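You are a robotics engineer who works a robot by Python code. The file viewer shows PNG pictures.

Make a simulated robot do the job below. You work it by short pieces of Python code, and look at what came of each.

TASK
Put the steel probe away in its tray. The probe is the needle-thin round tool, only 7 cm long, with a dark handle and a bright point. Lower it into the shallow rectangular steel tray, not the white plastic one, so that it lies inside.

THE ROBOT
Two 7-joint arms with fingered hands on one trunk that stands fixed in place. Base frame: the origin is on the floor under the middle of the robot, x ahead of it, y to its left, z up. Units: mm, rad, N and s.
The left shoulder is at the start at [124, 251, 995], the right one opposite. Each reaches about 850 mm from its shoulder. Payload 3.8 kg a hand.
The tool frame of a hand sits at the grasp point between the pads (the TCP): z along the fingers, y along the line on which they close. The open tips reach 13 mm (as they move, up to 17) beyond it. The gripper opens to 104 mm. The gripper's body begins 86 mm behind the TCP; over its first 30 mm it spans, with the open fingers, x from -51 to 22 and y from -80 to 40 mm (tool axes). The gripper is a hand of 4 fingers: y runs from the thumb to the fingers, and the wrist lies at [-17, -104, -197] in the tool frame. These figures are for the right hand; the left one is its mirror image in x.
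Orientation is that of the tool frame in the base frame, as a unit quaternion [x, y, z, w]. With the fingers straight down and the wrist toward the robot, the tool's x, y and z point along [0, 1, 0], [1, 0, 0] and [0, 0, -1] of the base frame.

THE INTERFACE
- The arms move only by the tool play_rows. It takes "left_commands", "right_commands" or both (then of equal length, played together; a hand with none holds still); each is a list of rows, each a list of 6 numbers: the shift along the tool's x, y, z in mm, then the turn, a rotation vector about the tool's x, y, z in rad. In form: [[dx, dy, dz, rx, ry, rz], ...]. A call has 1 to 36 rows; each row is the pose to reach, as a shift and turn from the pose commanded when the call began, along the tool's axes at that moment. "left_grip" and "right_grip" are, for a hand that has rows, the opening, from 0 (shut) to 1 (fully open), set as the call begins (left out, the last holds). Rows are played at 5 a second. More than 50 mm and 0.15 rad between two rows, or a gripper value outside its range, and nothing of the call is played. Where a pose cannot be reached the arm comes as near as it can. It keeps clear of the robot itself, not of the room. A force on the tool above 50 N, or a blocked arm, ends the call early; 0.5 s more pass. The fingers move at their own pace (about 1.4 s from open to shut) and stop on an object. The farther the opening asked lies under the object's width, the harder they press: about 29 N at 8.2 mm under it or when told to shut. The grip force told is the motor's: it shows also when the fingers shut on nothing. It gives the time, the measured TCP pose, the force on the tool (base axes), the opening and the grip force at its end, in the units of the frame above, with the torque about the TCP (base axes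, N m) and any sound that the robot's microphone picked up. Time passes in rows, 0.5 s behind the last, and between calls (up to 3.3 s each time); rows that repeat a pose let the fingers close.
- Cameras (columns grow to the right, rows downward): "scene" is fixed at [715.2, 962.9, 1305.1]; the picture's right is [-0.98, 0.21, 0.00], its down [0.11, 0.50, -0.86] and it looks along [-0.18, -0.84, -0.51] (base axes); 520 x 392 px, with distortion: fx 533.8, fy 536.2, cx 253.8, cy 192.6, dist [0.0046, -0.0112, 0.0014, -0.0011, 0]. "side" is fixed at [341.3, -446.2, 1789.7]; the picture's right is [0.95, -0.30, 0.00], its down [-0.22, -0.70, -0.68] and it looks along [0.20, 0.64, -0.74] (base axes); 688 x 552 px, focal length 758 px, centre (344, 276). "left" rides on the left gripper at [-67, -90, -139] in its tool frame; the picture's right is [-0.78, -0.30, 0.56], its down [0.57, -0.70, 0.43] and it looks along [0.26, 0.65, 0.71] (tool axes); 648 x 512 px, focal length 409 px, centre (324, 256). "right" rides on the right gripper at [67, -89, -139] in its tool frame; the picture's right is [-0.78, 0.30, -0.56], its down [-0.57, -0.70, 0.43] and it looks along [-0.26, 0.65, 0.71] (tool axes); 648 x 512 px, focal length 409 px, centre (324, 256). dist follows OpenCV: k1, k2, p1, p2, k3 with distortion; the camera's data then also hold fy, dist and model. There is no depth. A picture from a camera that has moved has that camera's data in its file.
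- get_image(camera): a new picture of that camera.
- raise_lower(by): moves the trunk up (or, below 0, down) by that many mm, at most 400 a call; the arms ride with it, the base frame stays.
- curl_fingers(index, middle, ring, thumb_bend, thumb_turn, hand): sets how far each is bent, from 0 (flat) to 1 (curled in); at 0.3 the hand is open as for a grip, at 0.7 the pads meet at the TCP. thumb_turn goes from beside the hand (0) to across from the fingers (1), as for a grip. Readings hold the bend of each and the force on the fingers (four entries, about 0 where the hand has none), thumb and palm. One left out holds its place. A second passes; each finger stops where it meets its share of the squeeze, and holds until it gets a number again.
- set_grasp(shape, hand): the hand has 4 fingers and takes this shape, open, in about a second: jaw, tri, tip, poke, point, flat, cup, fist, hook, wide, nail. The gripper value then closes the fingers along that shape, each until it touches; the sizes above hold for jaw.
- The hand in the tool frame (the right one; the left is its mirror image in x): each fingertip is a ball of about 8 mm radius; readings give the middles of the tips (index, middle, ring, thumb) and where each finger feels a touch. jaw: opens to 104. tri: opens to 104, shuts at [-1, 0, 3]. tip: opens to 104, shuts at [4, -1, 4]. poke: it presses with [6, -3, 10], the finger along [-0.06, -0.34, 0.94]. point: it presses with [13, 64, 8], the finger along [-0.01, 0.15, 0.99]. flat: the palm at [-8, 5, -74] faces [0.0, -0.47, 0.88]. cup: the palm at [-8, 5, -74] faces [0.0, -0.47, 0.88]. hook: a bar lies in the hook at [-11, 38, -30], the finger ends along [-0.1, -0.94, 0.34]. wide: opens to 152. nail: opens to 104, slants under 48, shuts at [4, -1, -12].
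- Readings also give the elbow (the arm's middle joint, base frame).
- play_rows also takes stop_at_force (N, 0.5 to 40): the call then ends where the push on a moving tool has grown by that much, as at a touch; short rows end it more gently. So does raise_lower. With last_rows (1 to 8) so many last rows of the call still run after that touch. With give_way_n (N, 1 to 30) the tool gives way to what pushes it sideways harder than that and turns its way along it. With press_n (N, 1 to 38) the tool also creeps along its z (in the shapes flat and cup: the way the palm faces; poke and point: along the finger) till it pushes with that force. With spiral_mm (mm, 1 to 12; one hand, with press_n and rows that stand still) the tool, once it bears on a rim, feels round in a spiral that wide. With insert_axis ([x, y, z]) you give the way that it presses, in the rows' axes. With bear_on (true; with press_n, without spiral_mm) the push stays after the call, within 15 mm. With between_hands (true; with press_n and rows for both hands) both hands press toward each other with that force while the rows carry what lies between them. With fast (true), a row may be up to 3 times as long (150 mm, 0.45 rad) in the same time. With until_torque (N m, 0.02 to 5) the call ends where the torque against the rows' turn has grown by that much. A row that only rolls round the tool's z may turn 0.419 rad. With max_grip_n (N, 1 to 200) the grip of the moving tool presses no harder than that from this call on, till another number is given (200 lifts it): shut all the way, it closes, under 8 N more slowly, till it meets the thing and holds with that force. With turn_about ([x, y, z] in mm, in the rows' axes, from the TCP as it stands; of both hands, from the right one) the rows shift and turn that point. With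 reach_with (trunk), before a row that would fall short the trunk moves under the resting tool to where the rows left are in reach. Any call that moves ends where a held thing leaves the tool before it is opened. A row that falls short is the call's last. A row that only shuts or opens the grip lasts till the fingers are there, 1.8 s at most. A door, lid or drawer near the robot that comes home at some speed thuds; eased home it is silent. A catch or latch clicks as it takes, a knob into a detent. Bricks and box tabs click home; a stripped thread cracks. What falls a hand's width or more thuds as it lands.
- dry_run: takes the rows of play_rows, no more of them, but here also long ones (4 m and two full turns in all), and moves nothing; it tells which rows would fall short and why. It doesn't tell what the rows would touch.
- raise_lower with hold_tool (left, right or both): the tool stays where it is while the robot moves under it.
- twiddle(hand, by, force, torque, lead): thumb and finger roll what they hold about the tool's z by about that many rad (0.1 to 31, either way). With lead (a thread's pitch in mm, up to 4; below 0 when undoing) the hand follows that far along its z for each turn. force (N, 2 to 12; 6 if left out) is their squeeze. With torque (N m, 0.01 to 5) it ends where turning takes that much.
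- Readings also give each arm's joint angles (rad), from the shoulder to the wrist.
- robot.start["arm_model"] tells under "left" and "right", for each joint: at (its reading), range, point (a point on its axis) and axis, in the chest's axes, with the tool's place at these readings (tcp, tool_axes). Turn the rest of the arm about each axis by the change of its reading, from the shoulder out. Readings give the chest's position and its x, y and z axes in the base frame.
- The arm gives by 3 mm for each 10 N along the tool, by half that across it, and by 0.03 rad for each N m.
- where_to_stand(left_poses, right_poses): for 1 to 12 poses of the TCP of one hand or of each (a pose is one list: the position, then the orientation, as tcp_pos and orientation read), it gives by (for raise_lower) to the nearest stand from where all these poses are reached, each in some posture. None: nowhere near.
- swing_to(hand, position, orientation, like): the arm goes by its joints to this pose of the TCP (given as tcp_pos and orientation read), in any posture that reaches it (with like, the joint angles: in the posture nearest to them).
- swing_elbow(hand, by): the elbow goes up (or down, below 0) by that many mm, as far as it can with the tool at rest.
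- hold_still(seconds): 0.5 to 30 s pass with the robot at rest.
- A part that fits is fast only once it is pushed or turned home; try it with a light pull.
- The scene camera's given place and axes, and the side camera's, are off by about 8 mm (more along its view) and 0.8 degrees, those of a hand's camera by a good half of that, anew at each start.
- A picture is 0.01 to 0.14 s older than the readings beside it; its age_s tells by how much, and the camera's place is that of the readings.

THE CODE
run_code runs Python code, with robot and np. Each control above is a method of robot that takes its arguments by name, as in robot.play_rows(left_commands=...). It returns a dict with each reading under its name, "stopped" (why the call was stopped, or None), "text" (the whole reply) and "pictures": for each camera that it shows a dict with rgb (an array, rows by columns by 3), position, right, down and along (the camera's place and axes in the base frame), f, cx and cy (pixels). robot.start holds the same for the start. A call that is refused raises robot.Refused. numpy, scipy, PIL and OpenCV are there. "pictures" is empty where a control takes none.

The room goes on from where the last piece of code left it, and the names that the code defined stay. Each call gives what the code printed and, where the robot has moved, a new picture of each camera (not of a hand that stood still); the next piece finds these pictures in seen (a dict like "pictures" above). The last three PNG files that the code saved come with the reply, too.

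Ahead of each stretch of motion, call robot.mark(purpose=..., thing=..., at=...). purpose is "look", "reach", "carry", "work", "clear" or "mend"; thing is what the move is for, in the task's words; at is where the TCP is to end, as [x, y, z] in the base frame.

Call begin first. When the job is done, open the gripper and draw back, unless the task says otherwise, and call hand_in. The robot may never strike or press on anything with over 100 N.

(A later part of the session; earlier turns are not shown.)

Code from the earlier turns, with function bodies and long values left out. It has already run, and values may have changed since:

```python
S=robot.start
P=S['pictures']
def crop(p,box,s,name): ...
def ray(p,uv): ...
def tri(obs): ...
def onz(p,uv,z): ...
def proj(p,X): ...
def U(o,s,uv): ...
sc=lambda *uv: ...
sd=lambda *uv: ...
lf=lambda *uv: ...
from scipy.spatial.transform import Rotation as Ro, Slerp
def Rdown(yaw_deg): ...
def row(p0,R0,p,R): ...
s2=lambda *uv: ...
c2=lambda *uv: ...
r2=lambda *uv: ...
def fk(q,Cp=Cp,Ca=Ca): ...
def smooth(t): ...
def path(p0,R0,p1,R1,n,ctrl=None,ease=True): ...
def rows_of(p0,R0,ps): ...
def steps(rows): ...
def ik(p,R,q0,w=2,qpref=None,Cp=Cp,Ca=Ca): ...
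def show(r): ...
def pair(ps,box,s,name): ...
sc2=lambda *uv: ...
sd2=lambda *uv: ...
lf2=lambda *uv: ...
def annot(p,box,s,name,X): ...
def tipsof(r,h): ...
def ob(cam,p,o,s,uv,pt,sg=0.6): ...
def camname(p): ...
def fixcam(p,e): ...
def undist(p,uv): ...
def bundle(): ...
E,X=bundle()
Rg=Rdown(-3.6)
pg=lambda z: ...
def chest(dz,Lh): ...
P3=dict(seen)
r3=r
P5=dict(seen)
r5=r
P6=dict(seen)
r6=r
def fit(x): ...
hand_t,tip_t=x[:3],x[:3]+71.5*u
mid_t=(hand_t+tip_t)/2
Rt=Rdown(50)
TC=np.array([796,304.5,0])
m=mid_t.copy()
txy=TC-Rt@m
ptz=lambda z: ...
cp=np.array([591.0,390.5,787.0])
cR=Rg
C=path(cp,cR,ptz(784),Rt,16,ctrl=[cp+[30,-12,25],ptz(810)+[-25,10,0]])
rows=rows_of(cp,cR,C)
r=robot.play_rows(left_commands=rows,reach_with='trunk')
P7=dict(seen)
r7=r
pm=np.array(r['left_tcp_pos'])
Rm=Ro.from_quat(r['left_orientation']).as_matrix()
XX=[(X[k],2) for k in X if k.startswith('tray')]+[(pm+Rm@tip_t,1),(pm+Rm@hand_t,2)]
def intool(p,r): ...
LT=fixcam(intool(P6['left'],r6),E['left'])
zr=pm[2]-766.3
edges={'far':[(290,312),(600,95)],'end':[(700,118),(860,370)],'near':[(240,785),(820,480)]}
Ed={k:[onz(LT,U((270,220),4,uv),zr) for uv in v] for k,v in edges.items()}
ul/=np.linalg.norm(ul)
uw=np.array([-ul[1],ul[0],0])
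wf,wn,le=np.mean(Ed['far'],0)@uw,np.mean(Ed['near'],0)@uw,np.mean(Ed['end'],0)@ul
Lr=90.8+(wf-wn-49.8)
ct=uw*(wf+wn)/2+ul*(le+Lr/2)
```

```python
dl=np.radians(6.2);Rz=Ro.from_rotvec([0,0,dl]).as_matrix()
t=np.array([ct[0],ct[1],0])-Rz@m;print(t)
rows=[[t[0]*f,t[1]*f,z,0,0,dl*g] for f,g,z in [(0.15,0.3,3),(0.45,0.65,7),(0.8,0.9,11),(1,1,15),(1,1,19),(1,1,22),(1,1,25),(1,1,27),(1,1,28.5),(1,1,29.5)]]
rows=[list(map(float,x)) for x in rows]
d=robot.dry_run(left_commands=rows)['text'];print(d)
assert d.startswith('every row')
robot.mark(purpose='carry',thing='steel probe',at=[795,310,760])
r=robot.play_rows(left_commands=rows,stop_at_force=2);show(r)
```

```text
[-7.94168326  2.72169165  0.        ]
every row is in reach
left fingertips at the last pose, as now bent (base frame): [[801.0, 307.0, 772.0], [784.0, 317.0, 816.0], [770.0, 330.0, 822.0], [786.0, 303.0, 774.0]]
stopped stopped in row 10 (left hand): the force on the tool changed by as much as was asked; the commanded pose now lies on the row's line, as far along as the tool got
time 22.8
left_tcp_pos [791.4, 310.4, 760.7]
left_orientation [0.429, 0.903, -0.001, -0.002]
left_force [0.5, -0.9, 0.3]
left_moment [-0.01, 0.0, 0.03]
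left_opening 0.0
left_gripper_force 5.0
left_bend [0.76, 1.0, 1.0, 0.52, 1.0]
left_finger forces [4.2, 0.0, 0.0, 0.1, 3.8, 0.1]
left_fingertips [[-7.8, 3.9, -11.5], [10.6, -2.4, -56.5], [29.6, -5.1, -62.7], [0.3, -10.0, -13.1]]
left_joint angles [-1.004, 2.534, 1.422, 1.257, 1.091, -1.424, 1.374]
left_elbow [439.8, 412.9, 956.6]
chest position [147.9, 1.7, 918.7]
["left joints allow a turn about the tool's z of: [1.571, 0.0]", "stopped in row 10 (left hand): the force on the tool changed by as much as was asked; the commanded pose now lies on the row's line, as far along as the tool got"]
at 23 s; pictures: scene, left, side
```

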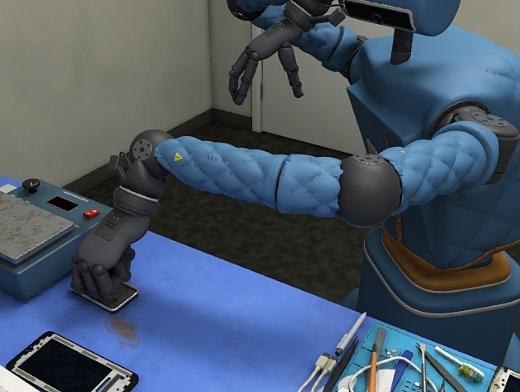

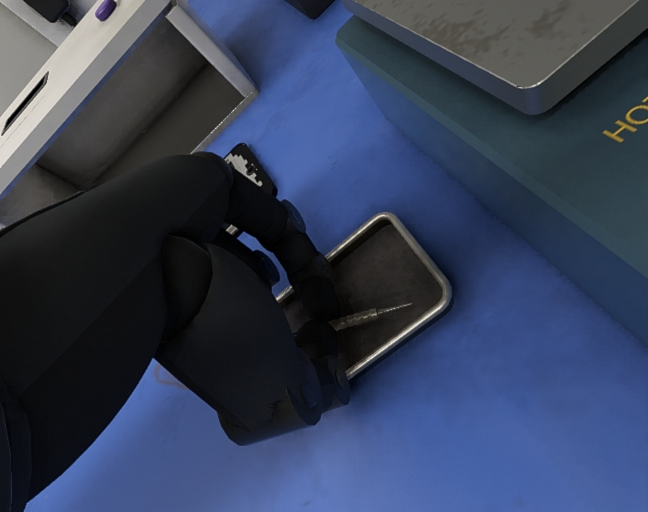

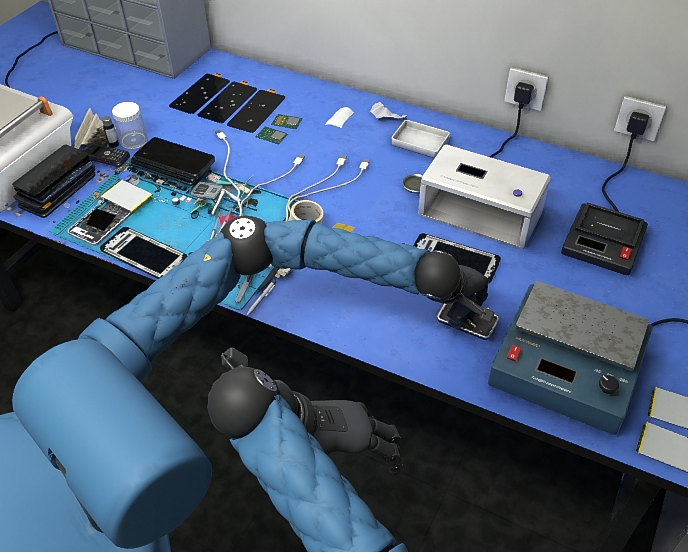

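```python
P8=dict(seen);r8=r
pm=np.array(r['left_tcp_pos']);Rm=Ro.from_quat(r['left_orientation']).as_matrix()
XX=[(X[k],2) for k in X if k.startswith('tray')]+[(pm+Rm@tip_t,1),(pm+Rm@hand_t,2)]
annot(fixcam(P8['left'],E['left']),(250,190,480,410),4,'a.png',XX)
annot(fixcam(P8['scene'],E['scene']),(55,235,165,325),9,'b.png',XX)
annot(fixcam(P8['side'],E['side']),(420,265,520,350),9,'c.png',XX)
for nm,pp in(('tip',tip_t),('handle',hand_t)):
    d=pm+Rm@pp-TC;print(nm,'along',d@[-0.687,0.727,0],'across',d@[0.727,0.687,0],'z',d[2])
```

```text
tip along -30.767543660212436 across -13.524760605503378 z 760.5150723308028
handle along 36.95903182837559 across 8.400193883461796 z 767.3838239081105
at 23 s; pictures: a.png, b.png, c.png
```

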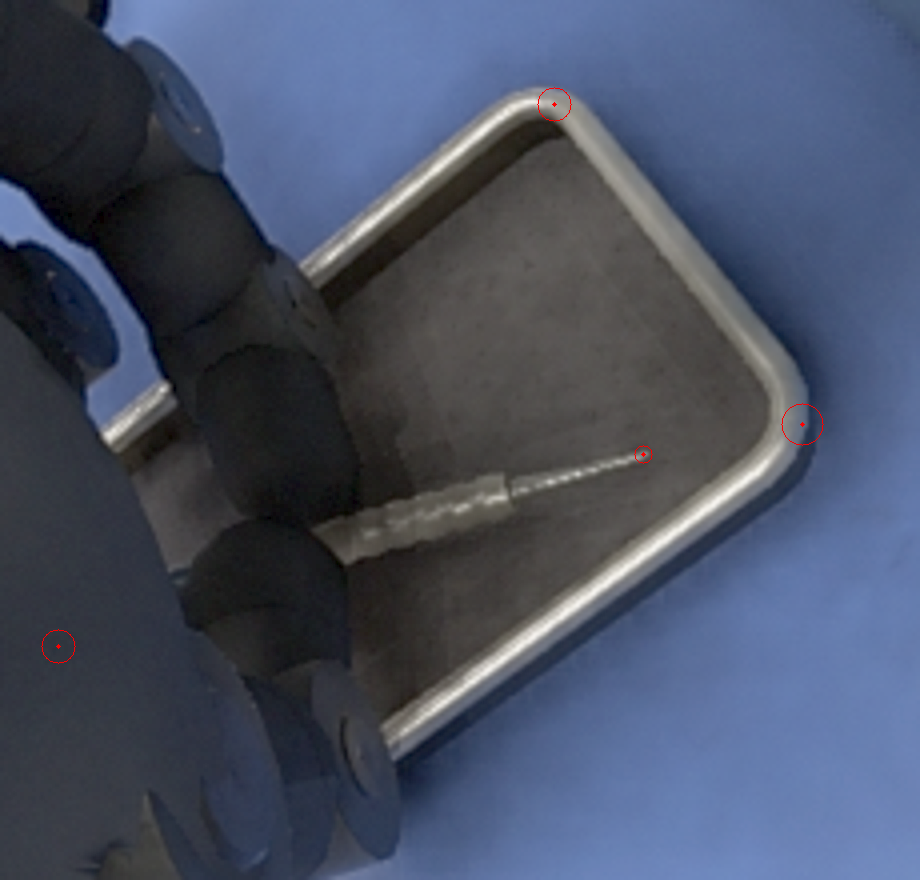

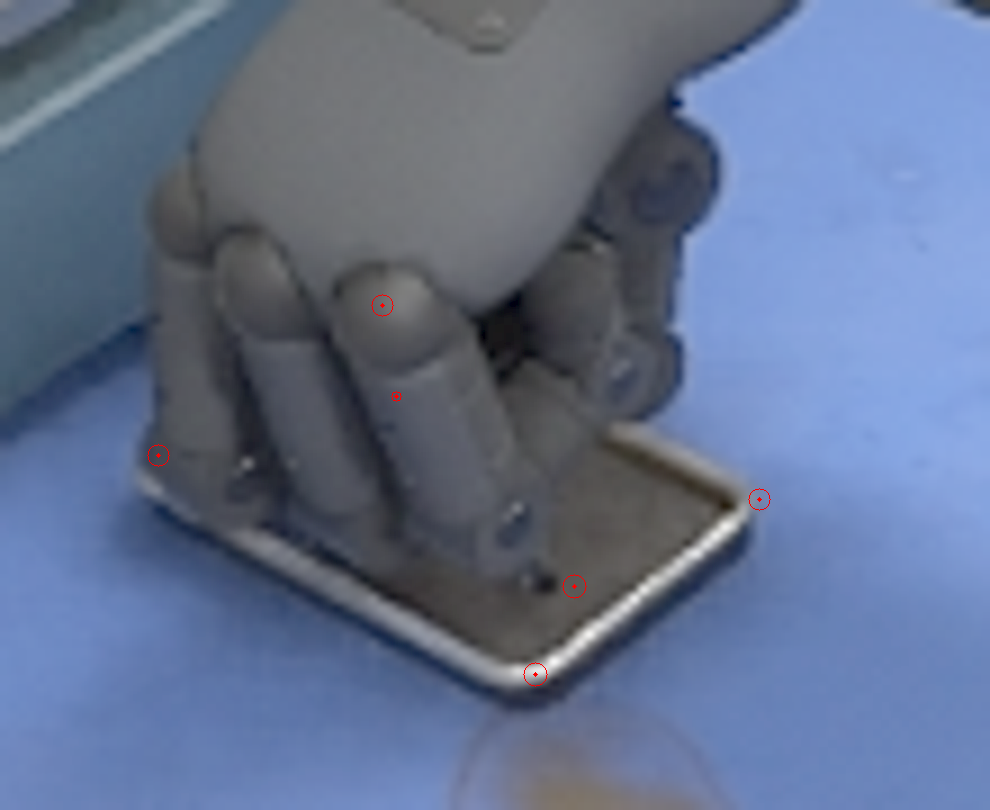

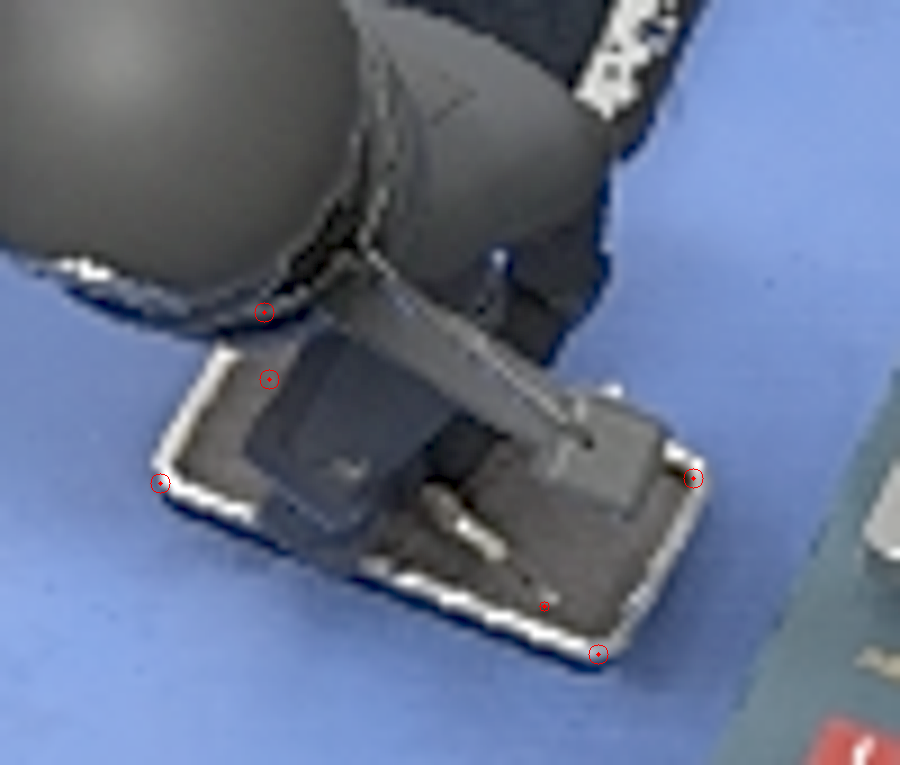

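```python
rows=[[0,0,z,0,0,0] for z in (-0.5,-1,-1.5,-4,-10,-19,-30)]
print(robot.dry_run(left_commands=rows)['text'].split('\n')[0])
robot.mark(purpose='clear',thing='steel probe',at=[793,311,791])
r=robot.play_rows(left_commands=rows,left_grip=0.11);show(r)
```

```text
every row is in reach
stopped None
time 25.6
left_tcp_pos [792.7, 310.3, 791.9]
left_orientation [0.429, 0.903, -0.001, -0.002]
left_force [-0.2, -0.8, 0.6]
left_moment [0.01, 0.0, -0.02]
left_opening 11.8
left_gripper_force 0.1
left_bend [0.73, 0.93, 0.95, 0.5, 1.0]
left_finger forces [0.0, 0.0, 0.0, 0.0, 0.0, 0.1]
left_fingertips [[-8.1, 13.1, -11.0], [11.6, -4.1, -46.2], [30.2, -7.6, -53.5], [0.0, -15.2, -12.7]]
left_joint angles [-0.904, 2.55, 1.354, 1.236, 1.176, -1.428, 1.349]
left_elbow [437.5, 405.9, 982.3]
chest position [149.0, 1.9, 915.9]
["left joints allow a turn about the tool's z of: [1.571, 0.0]"]
at 26 s; pictures: scene, left, side
```

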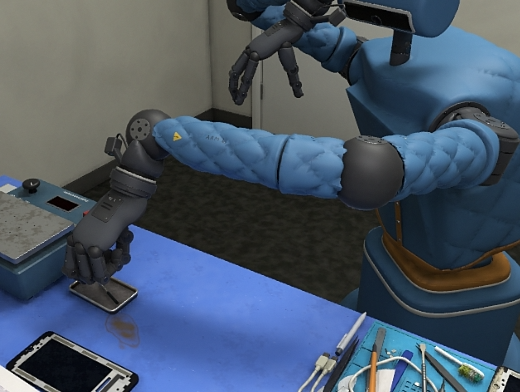

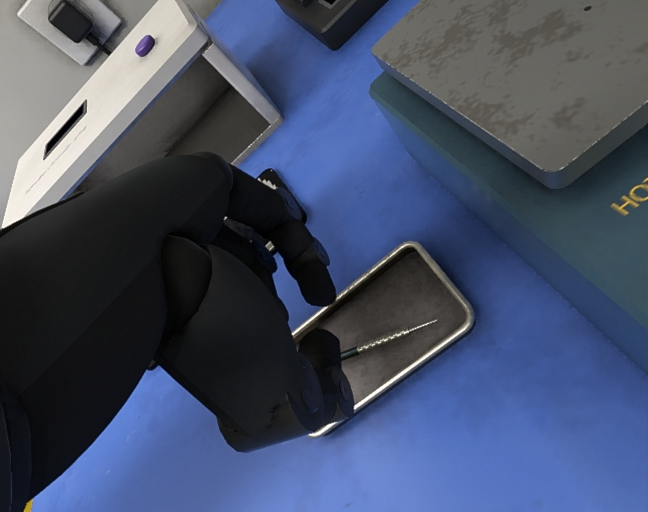

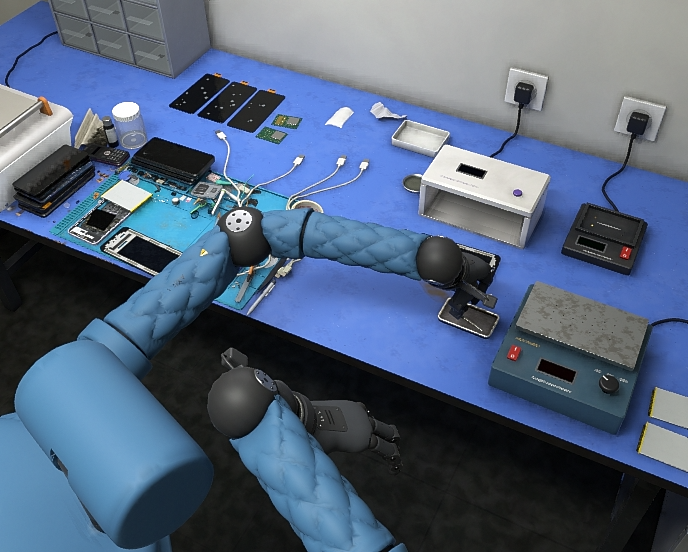

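```python
pm=np.array(r['left_tcp_pos']);Rm=Ro.from_quat(r['left_orientation']).as_matrix()
goal=np.array([690,365,885.])
rows=rows_of(pm,Rm,path(pm,Rm,goal,Rdown(25),9,ctrl=[pm+[-25,15,65]]));print(steps(rows))
d=robot.dry_run(left_commands=rows)['text'];print(d)
assert d.startswith('every row')
robot.mark(purpose='clear',thing='steel probe',at=goal.tolist())
r=robot.play_rows(left_commands=rows,left_grip=1.0);show(r)
F={c:robot.get_image(camera=c)['pictures'][c] for c in('scene','side','left')}
pair([P['scene'],F['scene']],(55,250,155,330),6,'a.png')
pair([P['side'],F['side']],(425,285,515,350),7,'b.png')
uv=proj(F['left'],[796,305,763]).astype(int);crop(F['left'],(uv[0]-90,uv[1]-80,uv[0]+90,uv[1]+80),5,'c.png')
```

```text
(np.float64(24.9), np.float64(0.041))
every row is in reach
left fingertips at the last pose, as now bent (base frame): [[705.0, 363.0, 895.0], [681.0, 373.0, 930.0], [670.0, 389.0, 938.0], [676.0, 358.0, 897.0]]
stopped None
time 27.8
left_tcp_pos [689.0, 364.5, 885.0]
left_orientation [0.536, 0.844, 0.001, 0.002]
left_force [0.3, 0.8, 0.5]
left_moment [0.04, 0.01, 0.01]
left_opening 93.3
left_gripper_force 0.1
left_bend [0.33, 0.93, 0.95, 0.37, 0.98]
left_finger forces [0.0, 0.1, 0.1, 0.0, 0.0, 0.0]
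left_fingertips [[-12.3, 54.2, 3.7], [11.6, -4.1, -46.2], [30.2, -7.6, -53.5], [0.0, -59.9, 1.2]]
left_joint angles [-0.695, 2.168, 1.438, 1.67, 1.281, -1.518, 1.096]
left_elbow [346.0, 501.4, 1003.9]
chest position [148.7, 1.0, 918.1]
["left joints allow a turn about the tool's z of: [2.094, -1.047]"]
at 29 s; pictures: scene, left, side, a.png, b.png, c.png
```

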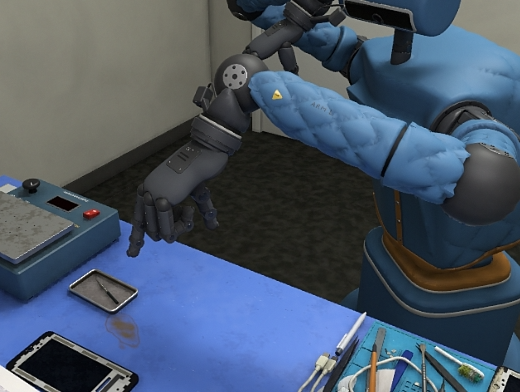

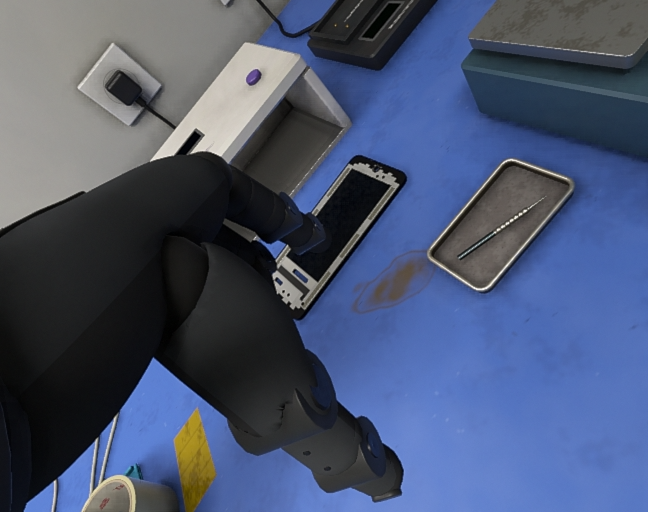

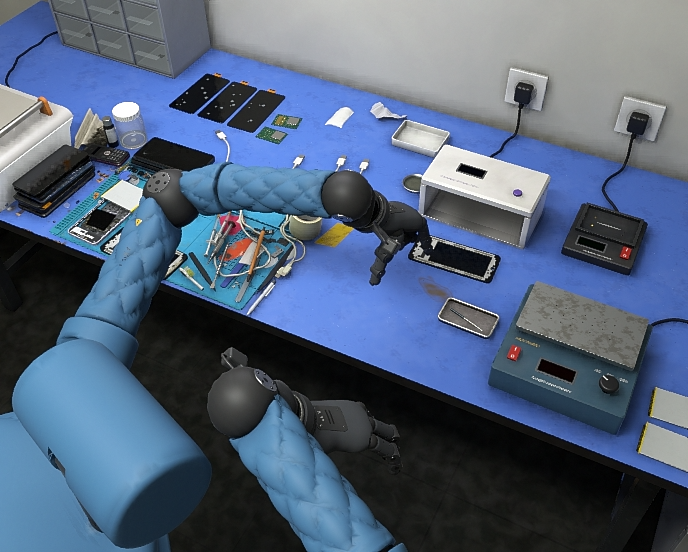

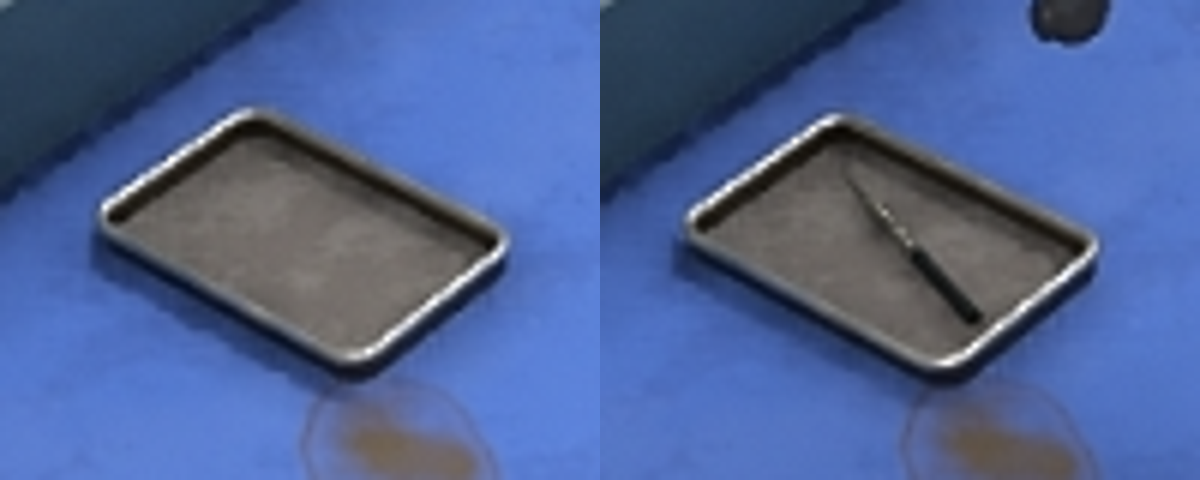

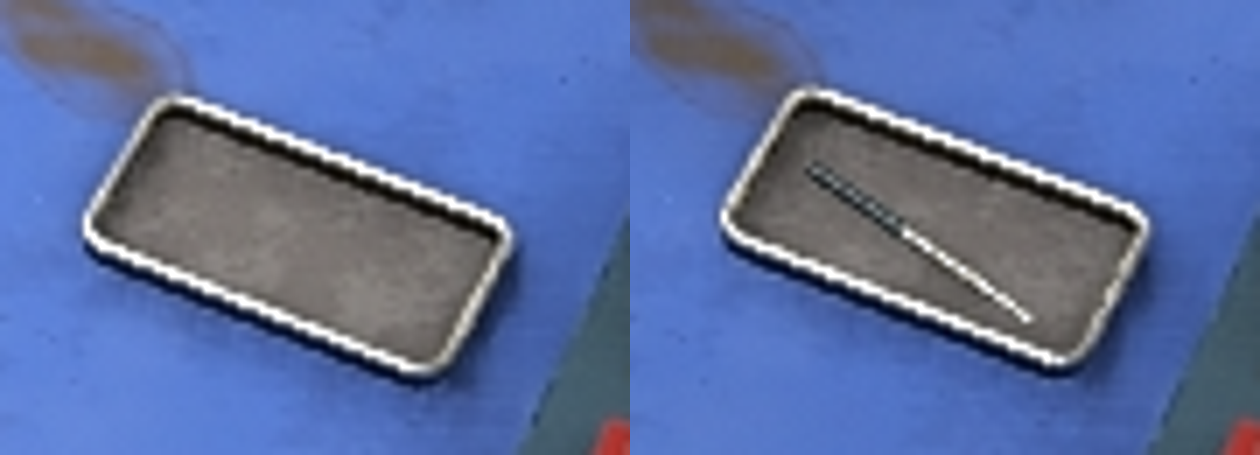

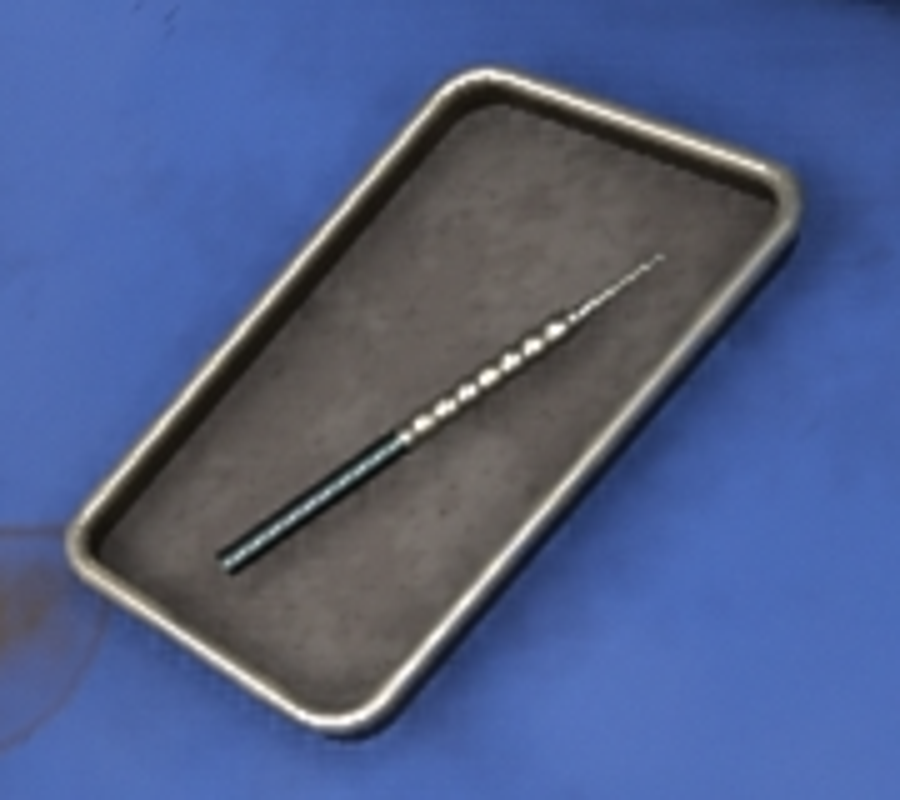

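Request:
hand_in()

```text
Handed in.
```

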